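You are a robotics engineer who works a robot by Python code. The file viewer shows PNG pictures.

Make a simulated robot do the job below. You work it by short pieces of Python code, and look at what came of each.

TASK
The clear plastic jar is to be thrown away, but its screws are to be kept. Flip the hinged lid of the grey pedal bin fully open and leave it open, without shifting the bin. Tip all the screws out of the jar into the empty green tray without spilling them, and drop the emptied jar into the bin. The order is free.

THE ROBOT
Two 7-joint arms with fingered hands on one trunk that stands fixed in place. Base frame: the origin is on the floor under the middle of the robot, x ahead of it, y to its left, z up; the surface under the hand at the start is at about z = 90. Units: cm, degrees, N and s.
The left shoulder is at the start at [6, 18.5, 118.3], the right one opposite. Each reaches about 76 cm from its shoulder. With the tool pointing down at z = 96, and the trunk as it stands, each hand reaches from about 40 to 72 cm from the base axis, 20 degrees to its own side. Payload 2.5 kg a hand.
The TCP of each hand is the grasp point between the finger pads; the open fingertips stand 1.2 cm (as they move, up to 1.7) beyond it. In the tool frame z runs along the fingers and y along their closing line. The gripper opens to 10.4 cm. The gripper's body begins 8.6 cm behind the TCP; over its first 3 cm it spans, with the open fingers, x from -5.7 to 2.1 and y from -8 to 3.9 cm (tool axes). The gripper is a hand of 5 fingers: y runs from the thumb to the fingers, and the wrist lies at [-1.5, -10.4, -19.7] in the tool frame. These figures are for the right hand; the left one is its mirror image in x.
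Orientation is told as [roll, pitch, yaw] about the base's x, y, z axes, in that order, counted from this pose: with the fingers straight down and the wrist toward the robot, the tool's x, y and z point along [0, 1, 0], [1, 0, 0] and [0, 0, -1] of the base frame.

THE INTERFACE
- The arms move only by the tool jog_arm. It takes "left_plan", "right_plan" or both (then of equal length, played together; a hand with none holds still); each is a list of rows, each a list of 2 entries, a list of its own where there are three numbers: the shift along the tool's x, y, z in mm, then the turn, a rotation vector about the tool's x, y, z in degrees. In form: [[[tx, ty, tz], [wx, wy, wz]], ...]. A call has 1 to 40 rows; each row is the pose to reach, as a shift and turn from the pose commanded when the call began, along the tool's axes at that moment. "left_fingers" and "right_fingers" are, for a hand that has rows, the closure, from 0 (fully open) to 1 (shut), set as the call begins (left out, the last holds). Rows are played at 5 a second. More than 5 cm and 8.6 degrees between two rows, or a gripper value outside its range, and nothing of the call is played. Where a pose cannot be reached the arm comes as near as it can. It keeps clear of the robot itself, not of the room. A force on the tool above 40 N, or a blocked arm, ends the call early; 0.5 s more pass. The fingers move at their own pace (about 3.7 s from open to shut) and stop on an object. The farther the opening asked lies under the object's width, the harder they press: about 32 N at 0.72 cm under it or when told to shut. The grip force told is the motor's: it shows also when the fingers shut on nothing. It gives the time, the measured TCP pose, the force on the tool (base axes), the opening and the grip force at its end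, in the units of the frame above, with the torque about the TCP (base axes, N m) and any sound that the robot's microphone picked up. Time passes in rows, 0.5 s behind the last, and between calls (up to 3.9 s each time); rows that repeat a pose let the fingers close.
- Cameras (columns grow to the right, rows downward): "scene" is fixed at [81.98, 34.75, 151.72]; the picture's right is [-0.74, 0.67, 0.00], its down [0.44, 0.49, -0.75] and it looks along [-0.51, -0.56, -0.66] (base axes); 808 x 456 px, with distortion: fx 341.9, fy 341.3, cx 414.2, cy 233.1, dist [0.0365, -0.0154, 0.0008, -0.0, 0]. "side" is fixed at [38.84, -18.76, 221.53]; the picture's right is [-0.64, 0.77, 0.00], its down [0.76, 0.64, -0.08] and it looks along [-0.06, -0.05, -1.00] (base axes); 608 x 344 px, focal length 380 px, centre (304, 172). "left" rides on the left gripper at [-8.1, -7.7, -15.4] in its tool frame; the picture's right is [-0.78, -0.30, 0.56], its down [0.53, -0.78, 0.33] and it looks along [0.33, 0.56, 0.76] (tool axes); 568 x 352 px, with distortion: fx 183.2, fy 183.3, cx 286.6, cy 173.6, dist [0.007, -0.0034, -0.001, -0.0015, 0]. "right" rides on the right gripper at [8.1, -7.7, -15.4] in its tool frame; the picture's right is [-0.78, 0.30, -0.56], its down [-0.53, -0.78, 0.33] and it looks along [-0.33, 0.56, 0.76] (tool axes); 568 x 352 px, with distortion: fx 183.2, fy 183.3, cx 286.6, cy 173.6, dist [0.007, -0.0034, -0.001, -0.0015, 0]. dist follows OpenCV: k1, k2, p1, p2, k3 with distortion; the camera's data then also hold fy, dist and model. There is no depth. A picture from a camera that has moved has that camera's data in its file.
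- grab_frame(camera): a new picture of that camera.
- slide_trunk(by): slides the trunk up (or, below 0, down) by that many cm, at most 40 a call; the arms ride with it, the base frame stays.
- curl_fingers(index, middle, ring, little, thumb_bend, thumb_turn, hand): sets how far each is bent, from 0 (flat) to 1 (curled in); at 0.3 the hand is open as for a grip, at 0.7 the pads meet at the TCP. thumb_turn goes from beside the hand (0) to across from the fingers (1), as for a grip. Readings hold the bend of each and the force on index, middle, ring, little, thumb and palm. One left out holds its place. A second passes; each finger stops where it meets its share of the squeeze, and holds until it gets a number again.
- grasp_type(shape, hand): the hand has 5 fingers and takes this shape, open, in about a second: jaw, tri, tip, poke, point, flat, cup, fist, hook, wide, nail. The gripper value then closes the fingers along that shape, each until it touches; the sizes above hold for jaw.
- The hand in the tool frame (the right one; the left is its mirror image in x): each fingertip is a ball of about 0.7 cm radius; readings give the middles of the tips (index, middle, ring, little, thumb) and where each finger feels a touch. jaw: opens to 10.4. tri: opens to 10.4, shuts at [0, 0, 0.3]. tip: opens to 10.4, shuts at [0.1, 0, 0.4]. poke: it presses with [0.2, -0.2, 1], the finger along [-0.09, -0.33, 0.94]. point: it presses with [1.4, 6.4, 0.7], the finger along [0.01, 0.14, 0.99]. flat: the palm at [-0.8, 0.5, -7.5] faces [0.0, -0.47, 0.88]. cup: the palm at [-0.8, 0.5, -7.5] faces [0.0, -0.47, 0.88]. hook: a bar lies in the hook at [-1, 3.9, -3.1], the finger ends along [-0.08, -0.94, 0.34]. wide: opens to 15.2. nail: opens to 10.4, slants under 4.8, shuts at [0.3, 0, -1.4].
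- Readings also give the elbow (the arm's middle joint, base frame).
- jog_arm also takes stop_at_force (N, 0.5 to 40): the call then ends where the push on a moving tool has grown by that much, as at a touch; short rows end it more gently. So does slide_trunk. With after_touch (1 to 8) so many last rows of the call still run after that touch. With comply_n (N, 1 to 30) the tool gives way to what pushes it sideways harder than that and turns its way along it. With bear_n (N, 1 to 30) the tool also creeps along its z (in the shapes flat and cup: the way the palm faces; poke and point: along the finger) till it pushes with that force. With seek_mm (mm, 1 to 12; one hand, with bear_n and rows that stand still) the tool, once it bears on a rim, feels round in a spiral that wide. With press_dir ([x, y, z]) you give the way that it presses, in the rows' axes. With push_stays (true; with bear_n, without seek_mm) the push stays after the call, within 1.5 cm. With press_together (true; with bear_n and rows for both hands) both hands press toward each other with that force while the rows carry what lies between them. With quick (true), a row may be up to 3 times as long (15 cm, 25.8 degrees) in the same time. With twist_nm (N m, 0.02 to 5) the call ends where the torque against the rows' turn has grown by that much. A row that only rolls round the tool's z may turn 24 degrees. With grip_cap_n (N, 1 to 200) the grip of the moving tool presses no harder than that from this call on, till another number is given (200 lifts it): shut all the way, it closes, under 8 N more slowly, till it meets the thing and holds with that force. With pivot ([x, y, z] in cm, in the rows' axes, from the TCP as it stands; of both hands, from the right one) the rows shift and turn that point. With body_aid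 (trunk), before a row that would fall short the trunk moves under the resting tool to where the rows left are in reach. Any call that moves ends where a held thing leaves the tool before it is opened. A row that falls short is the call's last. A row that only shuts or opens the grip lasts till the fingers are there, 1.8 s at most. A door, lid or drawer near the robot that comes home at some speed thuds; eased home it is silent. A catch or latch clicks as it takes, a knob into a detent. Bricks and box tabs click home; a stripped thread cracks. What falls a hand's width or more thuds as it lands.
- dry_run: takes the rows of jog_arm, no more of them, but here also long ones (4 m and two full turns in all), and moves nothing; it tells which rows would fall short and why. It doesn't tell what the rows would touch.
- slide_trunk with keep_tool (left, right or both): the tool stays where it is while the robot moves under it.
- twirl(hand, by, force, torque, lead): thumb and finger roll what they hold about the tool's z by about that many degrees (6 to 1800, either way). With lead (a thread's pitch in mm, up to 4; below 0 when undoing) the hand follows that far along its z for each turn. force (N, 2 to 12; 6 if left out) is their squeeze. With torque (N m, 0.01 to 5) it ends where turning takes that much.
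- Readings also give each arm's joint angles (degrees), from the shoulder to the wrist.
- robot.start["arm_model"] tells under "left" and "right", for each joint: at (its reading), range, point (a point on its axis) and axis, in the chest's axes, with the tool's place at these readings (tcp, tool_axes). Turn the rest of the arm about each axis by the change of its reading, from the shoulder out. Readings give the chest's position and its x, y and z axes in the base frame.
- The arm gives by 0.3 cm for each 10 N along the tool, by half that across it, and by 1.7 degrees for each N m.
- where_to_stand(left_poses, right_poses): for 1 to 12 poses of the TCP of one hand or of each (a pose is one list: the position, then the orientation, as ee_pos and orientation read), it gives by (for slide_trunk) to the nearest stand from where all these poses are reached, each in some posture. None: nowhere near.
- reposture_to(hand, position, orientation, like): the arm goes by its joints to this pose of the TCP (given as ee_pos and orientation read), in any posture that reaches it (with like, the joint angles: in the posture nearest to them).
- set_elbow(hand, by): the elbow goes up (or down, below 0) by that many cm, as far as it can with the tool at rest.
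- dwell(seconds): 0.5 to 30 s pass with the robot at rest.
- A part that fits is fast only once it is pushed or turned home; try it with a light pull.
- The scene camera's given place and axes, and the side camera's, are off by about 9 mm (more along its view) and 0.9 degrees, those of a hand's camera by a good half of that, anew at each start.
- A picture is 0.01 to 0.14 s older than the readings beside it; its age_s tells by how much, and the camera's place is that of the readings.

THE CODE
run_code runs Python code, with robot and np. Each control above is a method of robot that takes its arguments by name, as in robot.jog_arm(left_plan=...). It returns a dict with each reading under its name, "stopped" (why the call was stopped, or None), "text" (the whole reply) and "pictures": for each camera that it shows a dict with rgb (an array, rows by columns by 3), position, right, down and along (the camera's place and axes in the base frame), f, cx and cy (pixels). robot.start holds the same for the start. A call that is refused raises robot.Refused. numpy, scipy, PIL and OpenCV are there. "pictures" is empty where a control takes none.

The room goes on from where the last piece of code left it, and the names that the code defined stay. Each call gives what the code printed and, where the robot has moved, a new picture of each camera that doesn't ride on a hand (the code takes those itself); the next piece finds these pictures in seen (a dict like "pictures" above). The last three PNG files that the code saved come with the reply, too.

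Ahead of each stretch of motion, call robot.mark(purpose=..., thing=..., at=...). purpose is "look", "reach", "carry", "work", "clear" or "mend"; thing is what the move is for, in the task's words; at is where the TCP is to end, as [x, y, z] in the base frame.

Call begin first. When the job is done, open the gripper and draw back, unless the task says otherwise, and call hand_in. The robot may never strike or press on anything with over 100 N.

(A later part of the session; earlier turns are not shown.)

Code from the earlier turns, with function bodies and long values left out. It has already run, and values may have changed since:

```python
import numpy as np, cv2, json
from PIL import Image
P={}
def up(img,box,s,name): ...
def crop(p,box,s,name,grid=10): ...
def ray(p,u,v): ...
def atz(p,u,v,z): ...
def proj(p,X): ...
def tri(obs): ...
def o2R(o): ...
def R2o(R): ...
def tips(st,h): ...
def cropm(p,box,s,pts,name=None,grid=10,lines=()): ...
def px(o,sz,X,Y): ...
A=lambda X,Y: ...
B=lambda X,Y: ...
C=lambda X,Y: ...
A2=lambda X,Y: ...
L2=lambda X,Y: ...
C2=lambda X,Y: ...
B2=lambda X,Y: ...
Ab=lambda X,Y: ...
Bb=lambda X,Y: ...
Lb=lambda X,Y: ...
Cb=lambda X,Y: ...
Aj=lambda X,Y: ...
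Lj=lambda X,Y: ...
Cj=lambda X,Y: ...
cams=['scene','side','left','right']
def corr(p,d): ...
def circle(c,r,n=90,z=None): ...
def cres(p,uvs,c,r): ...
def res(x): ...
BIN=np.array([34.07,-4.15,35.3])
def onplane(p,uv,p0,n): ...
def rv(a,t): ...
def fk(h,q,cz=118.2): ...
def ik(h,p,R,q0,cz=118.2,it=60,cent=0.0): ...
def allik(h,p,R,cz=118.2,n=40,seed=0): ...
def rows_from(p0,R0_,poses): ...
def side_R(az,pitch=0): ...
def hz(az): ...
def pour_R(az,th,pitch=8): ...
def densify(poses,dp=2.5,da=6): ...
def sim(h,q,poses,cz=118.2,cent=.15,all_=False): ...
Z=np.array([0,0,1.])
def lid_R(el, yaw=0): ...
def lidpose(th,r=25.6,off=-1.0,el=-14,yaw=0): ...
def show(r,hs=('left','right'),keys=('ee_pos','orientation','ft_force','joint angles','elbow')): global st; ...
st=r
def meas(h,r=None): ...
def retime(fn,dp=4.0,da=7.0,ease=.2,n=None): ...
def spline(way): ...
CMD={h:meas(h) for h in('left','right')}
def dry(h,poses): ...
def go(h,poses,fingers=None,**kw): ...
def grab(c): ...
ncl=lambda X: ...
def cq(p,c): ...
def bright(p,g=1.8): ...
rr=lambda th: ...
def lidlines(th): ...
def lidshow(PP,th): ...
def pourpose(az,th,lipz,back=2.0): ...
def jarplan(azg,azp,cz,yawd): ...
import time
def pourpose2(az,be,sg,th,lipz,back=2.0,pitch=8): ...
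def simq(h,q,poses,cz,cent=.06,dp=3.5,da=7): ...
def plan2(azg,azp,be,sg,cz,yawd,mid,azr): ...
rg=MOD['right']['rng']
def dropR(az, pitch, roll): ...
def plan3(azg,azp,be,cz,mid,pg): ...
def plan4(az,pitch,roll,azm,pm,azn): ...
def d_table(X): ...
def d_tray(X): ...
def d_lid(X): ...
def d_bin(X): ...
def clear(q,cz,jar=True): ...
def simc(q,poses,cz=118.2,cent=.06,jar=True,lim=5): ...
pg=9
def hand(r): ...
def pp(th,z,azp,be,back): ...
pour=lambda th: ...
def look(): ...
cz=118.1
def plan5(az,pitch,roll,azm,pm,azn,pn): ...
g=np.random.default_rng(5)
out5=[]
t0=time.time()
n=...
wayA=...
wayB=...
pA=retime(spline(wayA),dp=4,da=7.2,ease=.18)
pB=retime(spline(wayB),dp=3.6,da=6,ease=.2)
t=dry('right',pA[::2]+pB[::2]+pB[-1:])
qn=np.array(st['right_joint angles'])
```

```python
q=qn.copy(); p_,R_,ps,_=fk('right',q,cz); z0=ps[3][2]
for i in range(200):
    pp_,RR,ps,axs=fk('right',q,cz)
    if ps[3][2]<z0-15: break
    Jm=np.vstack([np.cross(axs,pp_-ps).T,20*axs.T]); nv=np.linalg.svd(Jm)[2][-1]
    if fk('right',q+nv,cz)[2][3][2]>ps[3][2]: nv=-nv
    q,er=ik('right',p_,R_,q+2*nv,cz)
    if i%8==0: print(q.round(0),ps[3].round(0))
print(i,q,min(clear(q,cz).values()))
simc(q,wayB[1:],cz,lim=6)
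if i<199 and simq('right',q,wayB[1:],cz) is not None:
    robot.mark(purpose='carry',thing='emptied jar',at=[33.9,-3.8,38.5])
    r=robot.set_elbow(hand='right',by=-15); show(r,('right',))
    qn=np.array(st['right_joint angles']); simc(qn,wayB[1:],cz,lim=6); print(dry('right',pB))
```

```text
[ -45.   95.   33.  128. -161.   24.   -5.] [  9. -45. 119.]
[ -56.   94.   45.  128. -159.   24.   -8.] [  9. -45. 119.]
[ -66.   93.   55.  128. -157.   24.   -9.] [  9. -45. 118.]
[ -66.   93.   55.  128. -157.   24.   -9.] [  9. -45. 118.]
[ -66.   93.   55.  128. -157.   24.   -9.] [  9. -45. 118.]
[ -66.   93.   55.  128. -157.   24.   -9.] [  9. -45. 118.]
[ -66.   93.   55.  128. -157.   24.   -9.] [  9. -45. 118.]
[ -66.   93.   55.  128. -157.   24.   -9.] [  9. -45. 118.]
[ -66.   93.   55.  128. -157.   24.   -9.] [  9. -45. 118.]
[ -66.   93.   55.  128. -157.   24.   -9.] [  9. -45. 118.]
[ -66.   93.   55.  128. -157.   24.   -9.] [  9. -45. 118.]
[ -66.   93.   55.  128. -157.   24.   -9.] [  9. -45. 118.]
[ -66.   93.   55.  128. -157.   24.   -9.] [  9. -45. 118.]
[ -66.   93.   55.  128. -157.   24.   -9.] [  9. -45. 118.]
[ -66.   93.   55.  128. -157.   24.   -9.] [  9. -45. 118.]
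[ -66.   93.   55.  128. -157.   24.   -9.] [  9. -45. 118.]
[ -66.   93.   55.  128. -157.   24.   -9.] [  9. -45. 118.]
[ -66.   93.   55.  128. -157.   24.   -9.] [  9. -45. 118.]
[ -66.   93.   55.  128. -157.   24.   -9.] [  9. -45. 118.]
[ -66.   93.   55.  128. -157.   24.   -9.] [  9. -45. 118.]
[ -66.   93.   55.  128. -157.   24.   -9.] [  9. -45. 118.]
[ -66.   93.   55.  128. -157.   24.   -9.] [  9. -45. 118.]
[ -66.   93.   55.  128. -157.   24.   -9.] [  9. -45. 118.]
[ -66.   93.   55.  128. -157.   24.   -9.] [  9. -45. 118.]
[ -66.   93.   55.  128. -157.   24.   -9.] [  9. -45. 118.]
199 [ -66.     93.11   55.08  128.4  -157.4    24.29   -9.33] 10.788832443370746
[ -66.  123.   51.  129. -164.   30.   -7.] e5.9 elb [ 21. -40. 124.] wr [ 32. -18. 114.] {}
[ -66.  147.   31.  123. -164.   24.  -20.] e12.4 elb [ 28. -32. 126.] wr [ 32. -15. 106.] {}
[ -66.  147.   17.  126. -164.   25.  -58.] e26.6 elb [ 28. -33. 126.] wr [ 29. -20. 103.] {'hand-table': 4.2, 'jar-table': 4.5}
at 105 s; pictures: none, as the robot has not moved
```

```python
g=np.random.default_rng(7); out6=[]; t0=time.time()
def wayC(a): return [CMD['right'],(np.array(a[:3]),dropR(*a[3:6])),(np.array([42,-3,100]),dropR(80,14,5)),(np.array([38,1,80]),dropR(88,40,0)),(np.array([33.9,-3.8,57.5]),dropR(110,77,0))]
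while time.time()-t0<35:
    a=(g.uniform(40,48),g.uniform(-18,-11),g.uniform(104,108),g.uniform(60,85),g.uniform(3,15),g.uniform(5,22))
    o=simq('right',qn,wayC(a)[1:],cz)
    if o is None: continue
    Qs,E,K=o; cl=min(min(clear(q,cz).values()) for q in Qs)
    out6.append((Qs[K[0]][1],cl,Qs[:,3].max(),Qs[:,0].min(),a,Qs[K[0]]))
out6=[o for o in out6 if o[1]>3.5 and o[2]<138]
out6.sort(key=lambda o:o[0]); print(len(out6))
for o in out6[:8]:
    pc=retime(spline(wayC(o[4])),dp=3.6,da=6,ease=.15)
    print(np.round(o[:4],1),np.round(o[4],1),o[5].round(0),len(pc),dry('right',pc)[:60].replace('\n',' '))
```

```text
449
[ 56.3   6.5 135.6 -44.1] [ 41.9 -15.6 104.1  62.    3.4   7.1] [ -28.   56.    7.  136. -163.   14.  -52.] 24 right hand would fall short: row 2, 3, 4, 5, 6, 7, 8, 9, 10,
[ 61.    6.5 134.9 -44.1] [ 40.7 -15.8 104.1  65.5   3.3   7.1] [ -35.   61.   12.  135. -162.    8.  -49.] 24 right hand would fall short: row 2 (row 2: joint 1, 5 at its
[ 61.5   6.5 136.6 -44.1] [ 40.7 -16.9 104.   62.8   3.3  11.5] [ -39.   62.   16.  137. -162.   11.  -43.] 24 every row is in reach right fingertips at the last pose, as 
[ 61.5   6.5 138.  -66. ] [ 43.1 -14.4 105.9  61.9   4.   11. ] [ -19.   62.    2.  138. -163.   23.  -42.] 23 right hand would fall short: row 2, 3, 4, 5, 6, 7, 8, 9, 10,
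[ 62.2   6.5 136.9 -44.1] [ 40.5 -17.1 104.9  63.4   3.2   9.6] [ -41.   62.   19.  137. -162.   10.  -44.] 24 every row is in reach right fingertips at the last pose, as 
[ 63.1   6.5 135.5 -44.1] [ 43.2 -17.5 107.4  61.    3.3   5.4] [ -30.   63.   14.  136. -163.   15.  -44.] 25 every row is in reach right fingertips at the last pose, as 
[ 63.6   6.5 133.5 -66. ] [ 44.8 -16.2 106.5  61.1   3.7   8.7] [ -17.   64.    3.  134. -162.   19.  -42.] 24 right hand would fall short: row 2, 3, 4, 5, 6, 7, 8, 9, 10,
[ 64.1   6.5 137.4 -44.1] [ 42.  -15.2 104.9  63.1   3.4  13.6] [ -28.   64.    8.  137. -163.   18.  -39.] 24 right hand would fall short: row 3 (row 3: joint 1, 5 at its
at 110 s; pictures: scene, side
```

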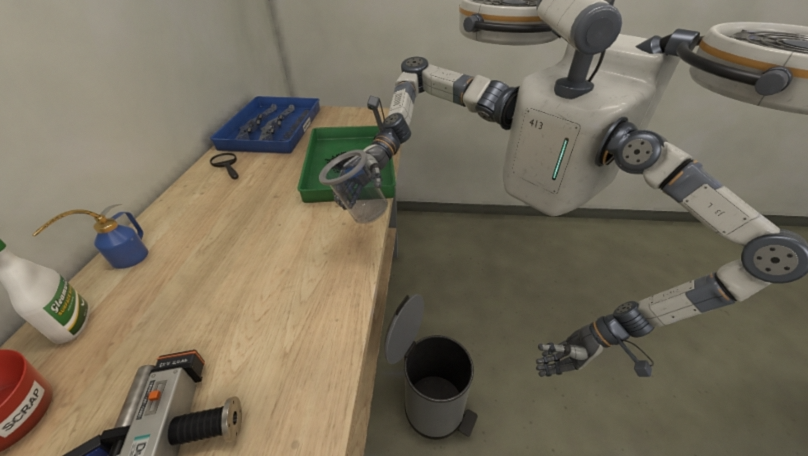

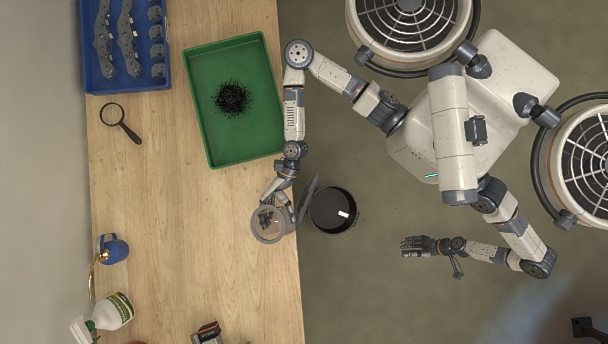

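```python
a=(40.5,-17.3,104.5,66,4,11)
w=wayC(a); simc(qn,w[1:],cz,lim=6)
p1=retime(spline(w[:2]),dp=2.5,da=5,ease=.25); p2=retime(spline(w[1:]),dp=3.6,da=6,ease=.2)
t=dry('right',p1+p2); print(len(p1),len(p2),t[:200])
if t.startswith('every row'):
    robot.mark(purpose='carry',thing='emptied jar',at=[33.9,-3.8,38.5])
    r=go('right',p1)
    qn=np.array(st['right_joint angles']); simc(qn,w[2:],cz,lim=6); print(dry('right',p2))
```

```text
[ -45.   67.   22.  135. -157.    6.  -45.] e0.0 elb [  0. -43. 110.] wr [ 23. -31. 106.] {}
[   8.   50.  -30.  129. -147.   26.  -80.] e0.0 elb [ 10. -38. 100.] wr [ 28. -20. 104.] {}
[   1.   33.  -41.  109. -157.   27. -115.] e0.0 elb [  8. -32.  95.] wr [ 27. -15.  92.] {}
[   4.   17.  -47.   66. -164.   18. -157.] e0.0 elb [  9. -25.  92.] wr [ 26. -13.  76.] {}
6 22 every row is in reach
right fingertips at the last pose, as now bent (base frame): [[38.3, -1.5, 57.2], [38.8, -3.0, 56.9], [39.4, -4.6, 56.9], [39.8, -6.5, 57.9], [29.5, -5.1, 57.2]]
t 112.9 stopped None chest [0.02, 0.02, 118.08]
right {'ee_pos': [47.95, -19.66, 108.11], 'orientation': [81.8, 20.8, -36.3], 'ft_force': [-1.0, -0.1, -0.8], 'joint angles': [-44.6, 91.6, 31.4, 130.0, -164.3, 22.1, -5.6], 'elbow': [8.65, -45.41, 117.87]}
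right hand out of reach, approached as far as the arm can row 2 (row 2: joint 5 at its end (1 is at the shoulder); short by 1.5 cm and 3.0 degrees)
right joints allow a turn about the tool's z of [0.0, 0.0]
err [ 7.45 -2.36  3.61] [  1.57  10.49 -10.36]
[ -66.  116.   47.  131. -164.   18.  -18.] e5.9 elb [ 19. -42. 122.] wr [ 31. -21. 112.] {}
[ -66.  147.   31.  124. -164.   24.  -21.] e12.3 elb [ 28. -32. 126.] wr [ 32. -15. 106.] {}
[ -66.  147.   17.  126. -164.   25.  -58.] e26.6 elb [ 28. -33. 126.] wr [ 29. -20. 103.] {'hand-table': 4.2, 'jar-table': 4.5}
right hand would fall short: row 3, 4, 5, 6, 7, 8, 9, 10, 11, 12, 13, 14, 15, 16, 17, 18, 19, 20, 21, 22 (row 3: joint 1, 5 at its end (1 is at the shoulder); short by 2.2 cm and 2.0 degrees; another posture of the arm reaches the last pose; with body_aid the robot looks for a place from which the rows are in reach)
right fingertips at the last pose, as now bent (base frame): [[40.2, -1.7, 62.1], [40.4, -3.3, 61.7], [40.7, -5.0, 61.6], [40.9, -6.9, 62.5], [31.1, -3.8, 63.7]]
at 114 s; pictures: scene, side
```

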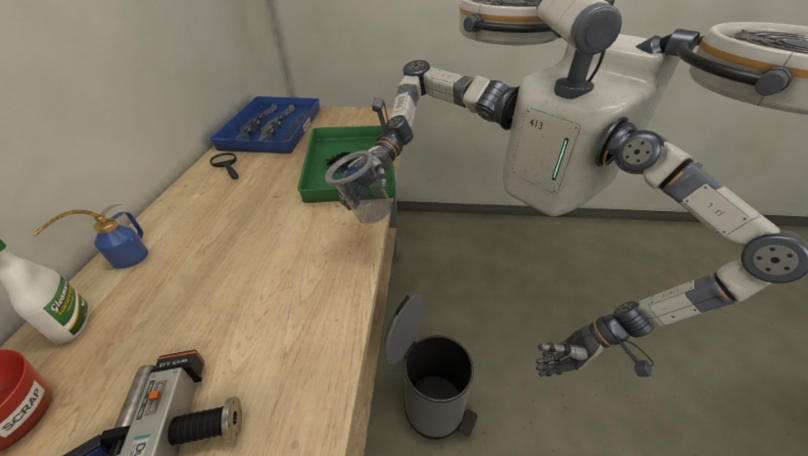

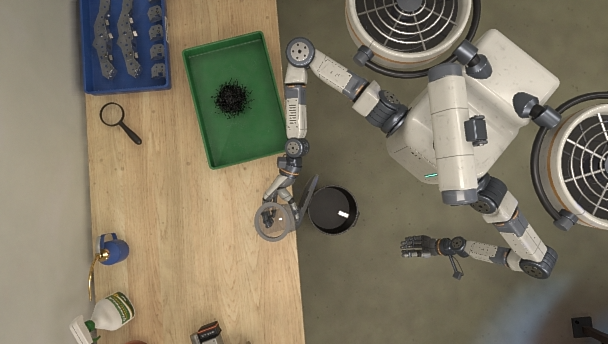

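```python
print([l for l in r['text'].split('\n') if not l.startswith(('left_','right_'))])
tg=(np.array([44,-5,107.]),dropR(80,14,5))
for like in ([12,42,-25,125,-145,35,-80],[30,60,-50,125,-140,20,-70],[5,25,-5,125,-150,50,-90]):
    q,er=ik('right',*tg,like,cz); print(q.round(0),er,fk('right',q,cz)[2][3])
    print([ (fk('right',qn+(q-qn)*t,cz)[0].round(0).tolist(),round(min(clear(qn+(q-qn)*t,cz).values()),1)) for t in np.linspace(0,1,6)])
    simc(q,w[3:],cz,lim=6)
```

```text
['time: 112.9', 'right hand out of reach, approached as far as the arm can: row 2 (row 2: joint 5 at its end (1 is at the shoulder); short by 1.5 cm and 3.0 degrees)', "right joints allow a turn about the tool's z of: [0.0, 0.0]", 'trunk travel left (down, up): [-57.6, 36.4]', 'chest position: [0.02, 0.02, 118.08]', 'chest axes: [[1.0, 0.0, -0.0001], [0.0, 1.0, 0.0], [0.0001, 0.0, 1.0]]']
[  18.   54.  -24.  131. -131.   36.  -82.] 1.0696759640776081e-05 [ 12.89 -39.72 102.89]
[([48.0, -19.0, 108.0], 10.4), ([48.0, -22.0, 107.0], 9.6), ([47.0, -21.0, 106.0], 8.5), ([47.0, -18.0, 105.0], 7.8), ([46.0, -12.0, 106.0], 8.3), ([44.0, -5.0, 107.0], 6.4)]
[   0.   33.  -40.  109. -155.   28. -117.] e0.0 elb [  8. -32.  95.] wr [ 27. -15.  92.] {}
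[   4.   17.  -47.   66. -164.   18. -157.] e0.0 elb [  9. -25.  92.] wr [ 26. -13.  76.] {}
[  31.   64.  -41.  131. -141.   26.  -64.] 5.760156868730591e-06 [ 13.94 -42.2  107.92]
[([48.0, -19.0, 108.0], 10.4), ([48.0, -21.0, 107.0], 9.7), ([47.0, -19.0, 107.0], 9.0), ([47.0, -16.0, 106.0], 8.7), ([46.0, -11.0, 106.0], 9.3), ([44.0, -5.0, 107.0], 9.0)]
[   4.   36.  -46.  109. -161.   26. -107.] e0.0 elb [  9. -33.  96.] wr [ 27. -15.  92.] {}
[   4.   17.  -47.   66. -164.   18. -157.] e0.0 elb [  9. -25.  92.] wr [ 26. -13.  76.] {}
[  11.   37.   -9.  131. -126.   50.  -99.] 0.00031027550599880096 [ 12.07 -34.24  96.99]
[([48.0, -19.0, 108.0], 10.4), ([48.0, -23.0, 107.0], 9.5), ([47.0, -24.0, 105.0], 7.7), ([47.0, -20.0, 104.0], 6.4), ([46.0, -14.0, 104.0], 6.9), ([44.0, -5.0, 107.0], 7.3)]
[  -4.   28.  -34.  109. -150.   31. -128.] e0.0 elb [  6. -30.  94.] wr [ 27. -15.  92.] {}
[   4.   17.  -47.   66. -164.   18. -157.] e0.0 elb [  9. -25.  92.] wr [ 26. -13.  76.] {}
at 114 s; pictures: none, as the robot has not moved
```

```python
tg=(np.array([44,-4,107.]),dropR(80,14,5))
q,er=ik('right',*tg,[14,44,-18,128,-130,42,-90],cz); print(q)
robot.mark(purpose='carry',thing='emptied jar',at=tg[0].tolist())
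r=robot.reposture_to(hand='right',position=tg[0].tolist(),orientation=R2o(tg[1]).round(2).tolist(),like=q.round(1).tolist()); show(r,('right',)); hand(r)
CMD['right']=tg
qn=np.array(st['right_joint angles'])
wD=[tg,(np.array([38.5,1.5,82]),dropR(88,38,0)),(np.array([33.9,-3.8,57.5]),dropR(110,76,0))]
p2=retime(spline(wD),dp=3.4,da=5.5,ease=.2)
simc(qn,wD[1:],cz,lim=7); print(len(p2),dry('right',p2))
```

```text
[  15.06   44.03  -18.    131.6  -130.43   43.72  -89.24]
t 118.7 stopped None chest [0.01, 0.02, 118.07]
right {'ee_pos': [44.06, -3.96, 107.06], 'orientation': [75.9, 5.3, -11.4], 'ft_force': [0.1, 0.2, -0.9], 'joint angles': [58.3, 68.7, -72.3, 131.7, -162.1, 23.2, -35.8], 'elbow': [16.32, -42.94, 112.52]}
{'grip_width': 7.64, 'grip_force': 28.1, 'bend': [0.38, 0.38, 0.38, 0.42, 0.46, 0.98], 'finger forces': [18.7, 8.7, 2.9, 1.3, 31.1, 0.0], 'fingertips': [[0.62, 4.85, 0.4], [-1.04, 4.93, 0.41], [-2.74, 4.93, -0.01], [-4.23, 4.62, -1.43], [0.23, -4.61, 0.22]], 'touch': [[0.71, 4.67, -1.38], [-1.18, 4.4, 0.22], [-2.71, 4.36, -0.03], [-4.34, 3.92, -1.61], [0.19, -4.14, 0.23]], 'wrist_torque': [0.03, 0.0, 0.04]}
[   9.   39.  -50.  111. -163.   26.  -98.] e0.0 elb [ 11. -34.  97.] wr [ 27. -15.  93.] {'up-tray': 6.8, 'elb-tray': 5.7, 'fore-tray': 6.8, 'hand-table': 6.8}
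[   6.   19.  -51.   65. -164.   17. -152.] e0.0 elb [ 10. -26.  92.] wr [ 26. -13.  76.] {}
20 every row is in reach
right fingertips at the last pose, as now bent (base frame): [[38.3, -1.5, 57.3], [38.8, -3.0, 56.8], [39.4, -4.6, 56.8], [39.8, -6.5, 57.8], [29.5, -5.1, 57.3]]
at 119 s; pictures: scene, side
```

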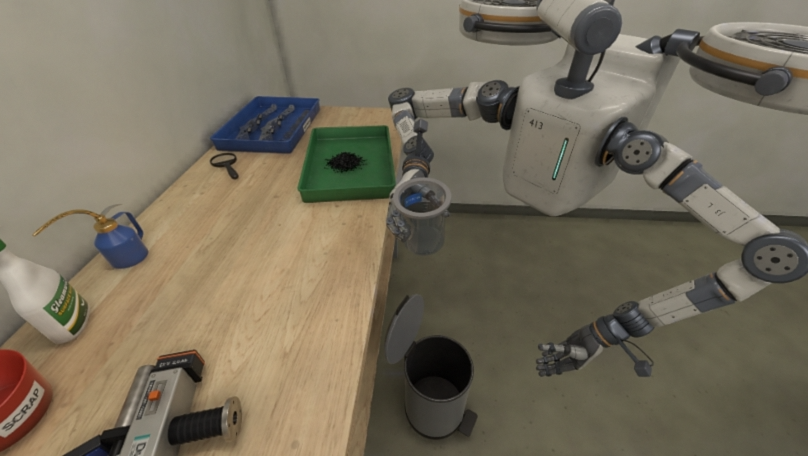

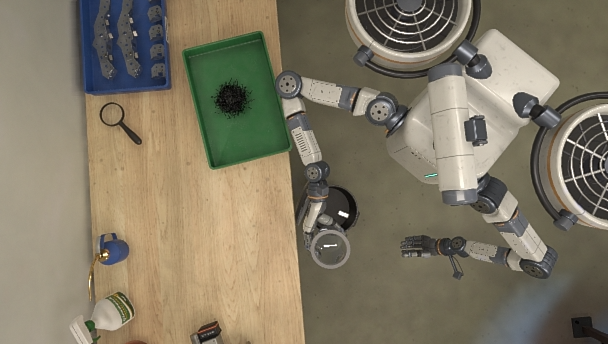

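```python
robot.mark(purpose='carry',thing='emptied jar',at=[33.9,-3.8,38.5])
r=robot.set_elbow(hand='right',by=-15); show(r,('right',))
qn=np.array(st['right_joint angles'])
wD=[tg,(np.array([39,1.5,82]),dropR(94,34,0)),(np.array([33.9,-3.7,57.5]),dropR(114,73,0))]
p2=retime(spline(wD),dp=3.4,da=5.5,ease=.2)
q=simc(qn,wD[1:],cz,lim=7); print({k:round(v,1) for k,v in clear(q,cz-19).items() if v<8})
t=dry('right',p2); print(len(p2),t)
o=simq('right',qn,p2,cz); cl=min(min(clear(q_,cz).values()) for q_ in o[0]); print(cl,o[0][:,4].min())
if t.startswith('every row') and cl>4 and qn[4]>-150:
    r=go('right',p2); hand(r)
    qn=np.array(st['right_joint angles']); print({k:round(v,1) for k,v in clear(qn,cz-19).items() if v<8})
    P15={c:grab(c) for c in cams}
    cropm(bright(cq(P15['right'],'right'),1.4),(0,0,568,352),3,[],'a.png',20,[circle(BIN,12.2,z=35)])
```

```text
t 122.0 stopped None chest [0.01, 0.03, 118.07]
right {'ee_pos': [44.1, -4.05, 106.89], 'orientation': [75.9, 4.8, -11.3], 'ft_force': [0.1, 0.2, -1.2], 'joint angles': [12.9, 38.0, -13.7, 131.6, -129.5, 48.6, -94.8], 'elbow': [12.62, -34.74, 97.44]}
[   8.   37.  -44.  105. -130.   22. -132.] e0.0 elb [ 11. -34.  96.] wr [ 30. -16.  92.] {'fore-tray': 6.9, 'hand-table': 6.1}
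[  15.   24.  -66.   62. -153.   11. -150.] e0.0 elb [ 13. -28.  94.] wr [ 27. -15.  76.] {}
{('fore', 'lid'): 2.8, ('wr', 'lid'): 1.9, ('hand', 'lid'): 4.1, ('hand', 'bin'): 5.4, ('jar', 'lid'): 5.5, ('jar', 'bin'): 2.9}
20 every row is in reach
right fingertips at the last pose, as now bent (base frame): [[38.1, -1.1, 57.3], [38.8, -2.6, 56.8], [39.4, -4.1, 56.7], [39.9, -6.0, 57.6], [29.6, -5.3, 57.3]]
6.687537067035199 -152.54095443851122
t 127.0 stopped None chest [0.02, -0.09, 118.09]
right {'ee_pos': [33.86, -3.6, 57.38], 'orientation': [17.3, -0.1, 23.7], 'ft_force': [-0.1, 0.0, 0.3], 'joint angles': [13.7, 22.9, -63.9, 62.0, -149.1, 10.8, -154.9], 'elbow': [13.08, -27.31, 93.4]}
right joints allow a turn about the tool's z of [10.0, 0.0]
err [-0.04  0.1  -0.12] [ 0.31  0.03 -0.3 ]
{'grip_width': 7.39, 'grip_force': 28.2, 'bend': [0.38, 0.38, 0.39, 0.42, 0.47, 0.98], 'finger forces': [17.8, 8.9, 3.2, 1.7, 31.2, 0.0], 'fingertips': [[0.55, 4.95, 0.36], [-1.15, 4.82, 0.44], [-2.75, 4.9, -0.03], [-4.29, 4.55, -1.28], [0.34, -4.67, 0.29]], 'touch': [[0.72, 4.54, -1.42], [-1.03, 4.36, 0.23], [-2.68, 4.43, 0.06], [-4.31, 3.88, -1.52], [0.23, -4.24, 0.22]], 'wrist_torque': [-0.02, 0.02, -0.01]}
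{('fore', 'lid'): 2.9, ('wr', 'lid'): 2.0, ('hand', 'lid'): 4.1, ('hand', 'bin'): 5.4, ('jar', 'lid'): 5.6, ('jar', 'bin'): 2.8}
at 130 s; pictures: scene, side, a.png
```

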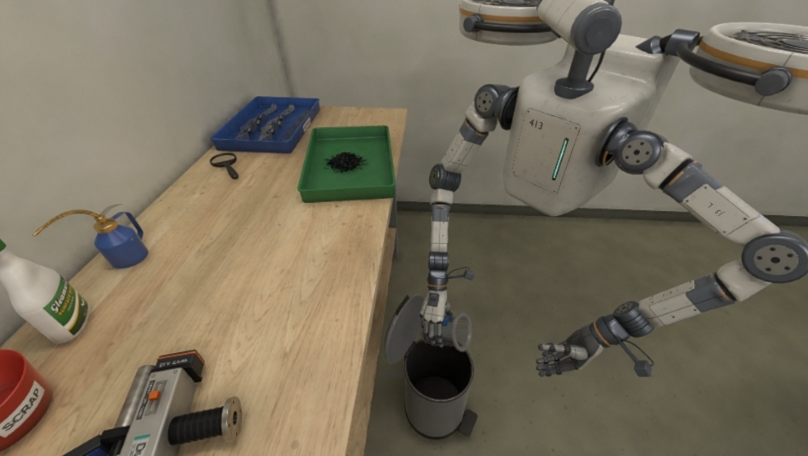

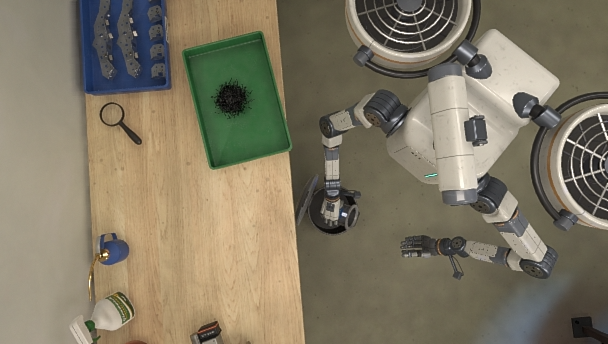

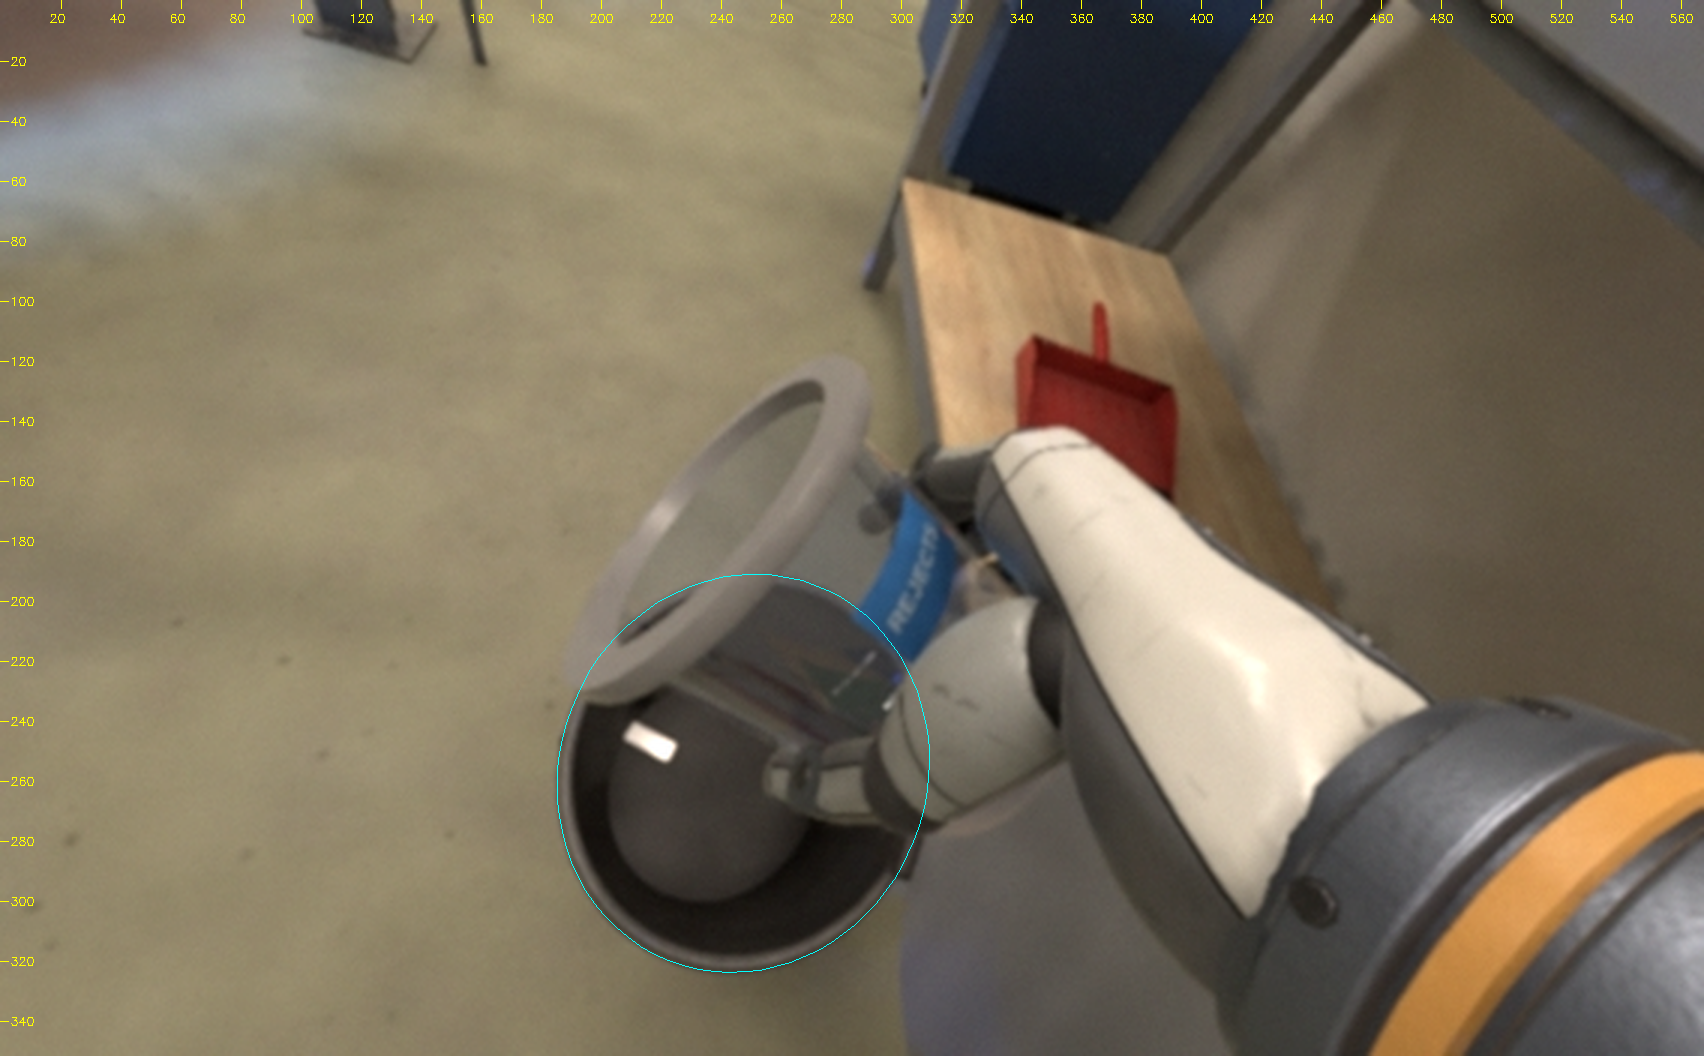

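```python
robot.mark(purpose='carry',thing='emptied jar',at=[33.9,-3.7,39.5])
r=robot.slide_trunk(by=-18); show(r,('right',))
p,R=meas('right')
if not r['stopped'] and np.linalg.norm((p-BIN)[:2])<1.5:
    CMD['right']=(CMD['right'][0]-Z*18,CMD['right'][1])
    robot.mark(purpose='clear',thing='emptied jar',at=[33.9,-3.7,39.5])
    r=go('right',[CMD['right']],fingers=0); hand(r)
P16={c:grab(c) for c in cams}
cropm(bright(cq(P16['right'],'right'),1.4),(0,0,568,352),3,[],'a.png',20)
Image.fromarray(np.hstack([crop(bright(P16['scene']),(350,280,500,456),6,None),crop(bright(P16['side']),(260,120,400,296),6,None)])).save('b.png')
```

```text
t 133.0 stopped None chest [0.16, 0.08, 100.11]
right {'ee_pos': [33.94, -3.77, 39.46], 'orientation': [17.3, 0.0, 23.7], 'ft_force': [-0.1, -0.1, -0.3], 'joint angles': [13.3, 22.7, -62.9, 62.0, -147.9, 11.1, -156.9], 'elbow': [12.72, -27.08, 75.38]}
t 134.7 stopped None chest [0.16, 0.08, 100.11]
right {'ee_pos': [33.96, -3.74, 39.46], 'orientation': [17.3, -0.1, 23.7], 'ft_force': [1.0, 0.1, -0.4], 'joint angles': [13.3, 22.7, -63.0, 62.0, -147.9, 11.0, -156.9], 'elbow': [12.72, -27.08, 75.38]}
right joints allow a turn about the tool's z of [10.0, 0.0]
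heard thud
err [ 0.06 -0.04 -0.04] [ 0.31  0.03 -0.3 ]
{'grip_width': 9.95, 'grip_force': 0.1, 'bend': [0.32, 0.3, 0.3, 0.31, 0.15, 0.97], 'finger forces': [0.1, 0.0, 0.1, 0.0, 0.0, 0.0], 'fingertips': [[0.58, 5.37, 0.45], [-1.06, 5.86, 0.43], [-2.66, 5.96, 0.03], [-4.33, 5.78, -1.95], [-0.04, -6.03, 0.07]], 'touch': None, 'wrist_torque': [0.0, 0.0, 0.02]}
at 137 s; pictures: scene, side, a.png, b.png
```

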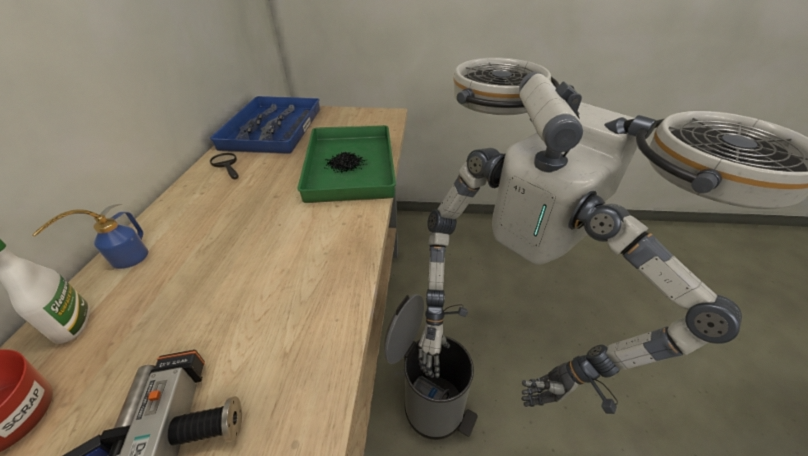

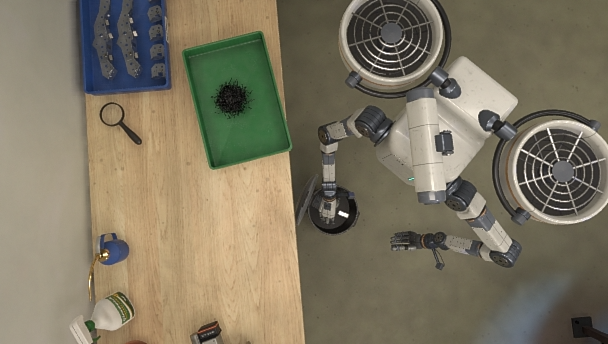

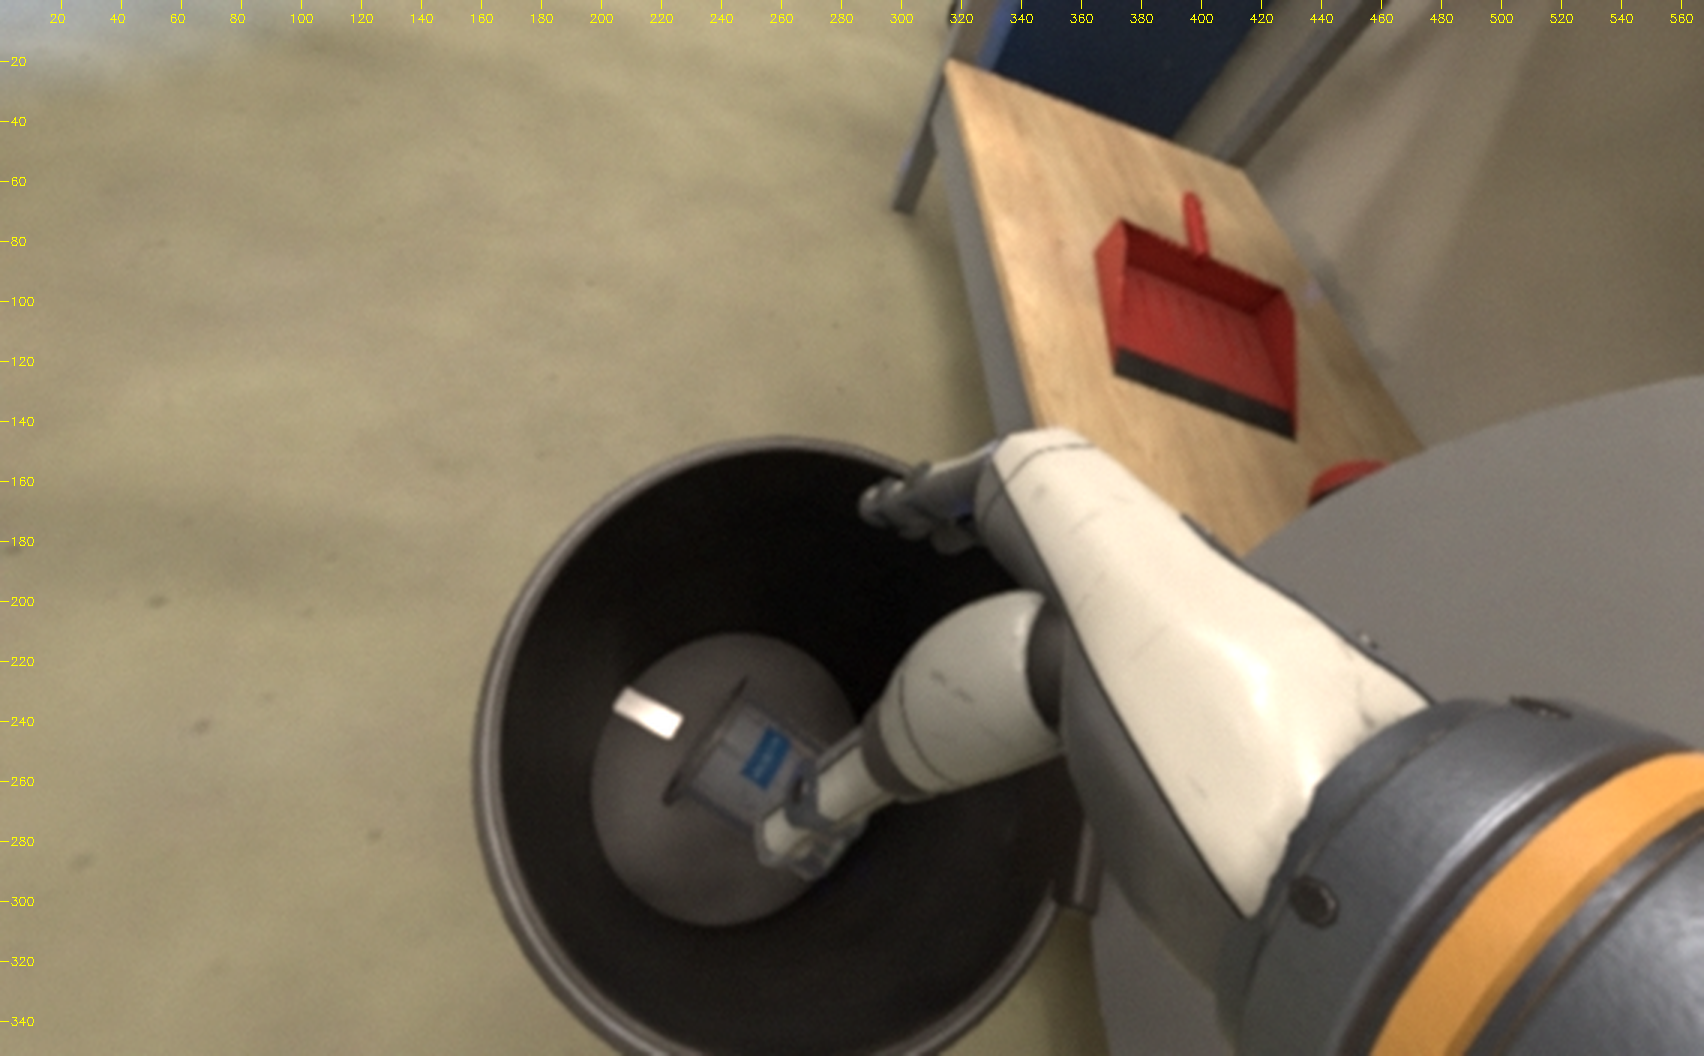

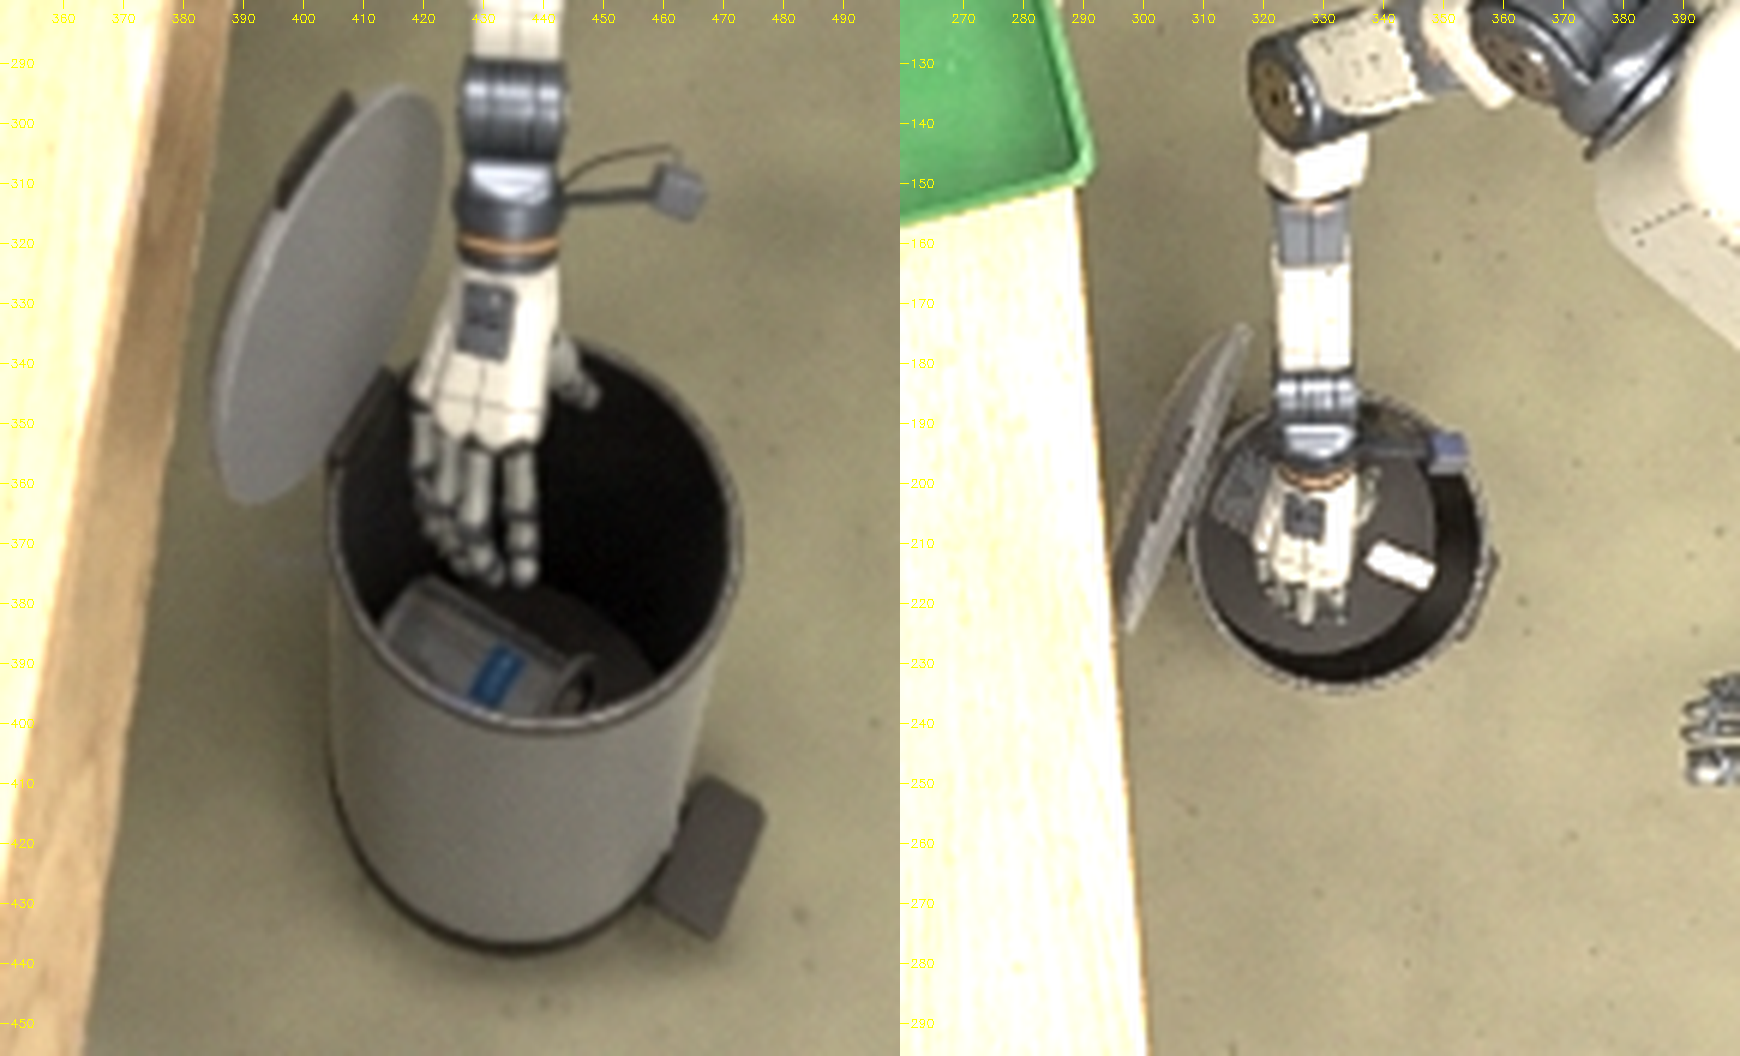

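```python
qn=np.array(st['right_joint angles'])
print([round(min(clear(qn,100.1+d,False).values()),1) for d in (0,10,20,30,37)])
robot.mark(purpose='clear',thing='grey pedal bin',at=[33.9,-3.7,76.5])
r=robot.slide_trunk(by=37); show(r,keys=('ee_pos','ft_force','grip_width'))
PE={c:grab(c) for c in cams}
Image.fromarray(np.hstack([crop(bright(P['scene']),(370,280,500,456),6,None),crop(bright(PE['scene']),(370,280,500,456),6,None)])).save('a.png')
Image.fromarray(np.hstack([crop(P['side'],(60,0,380,344),3,None,20),crop(PE['side'],(60,0,380,344),3,None,20)])).save('b.png')
```

```text
[2.1, 5.4, 8.8, 10.4, 9.8]
t 142.6 stopped None chest [-0.04, 0.04, 137.11]
left {'ee_pos': [30.03, 23.98, 91.99], 'ft_force': [-0.5, 0.1, -0.1], 'grip_width': 9.56}
right {'ee_pos': [33.84, -3.66, 76.43], 'ft_force': [0.1, -0.2, 0.5], 'grip_width': 9.94}
at 145 s; pictures: scene, side, a.png, b.png
```

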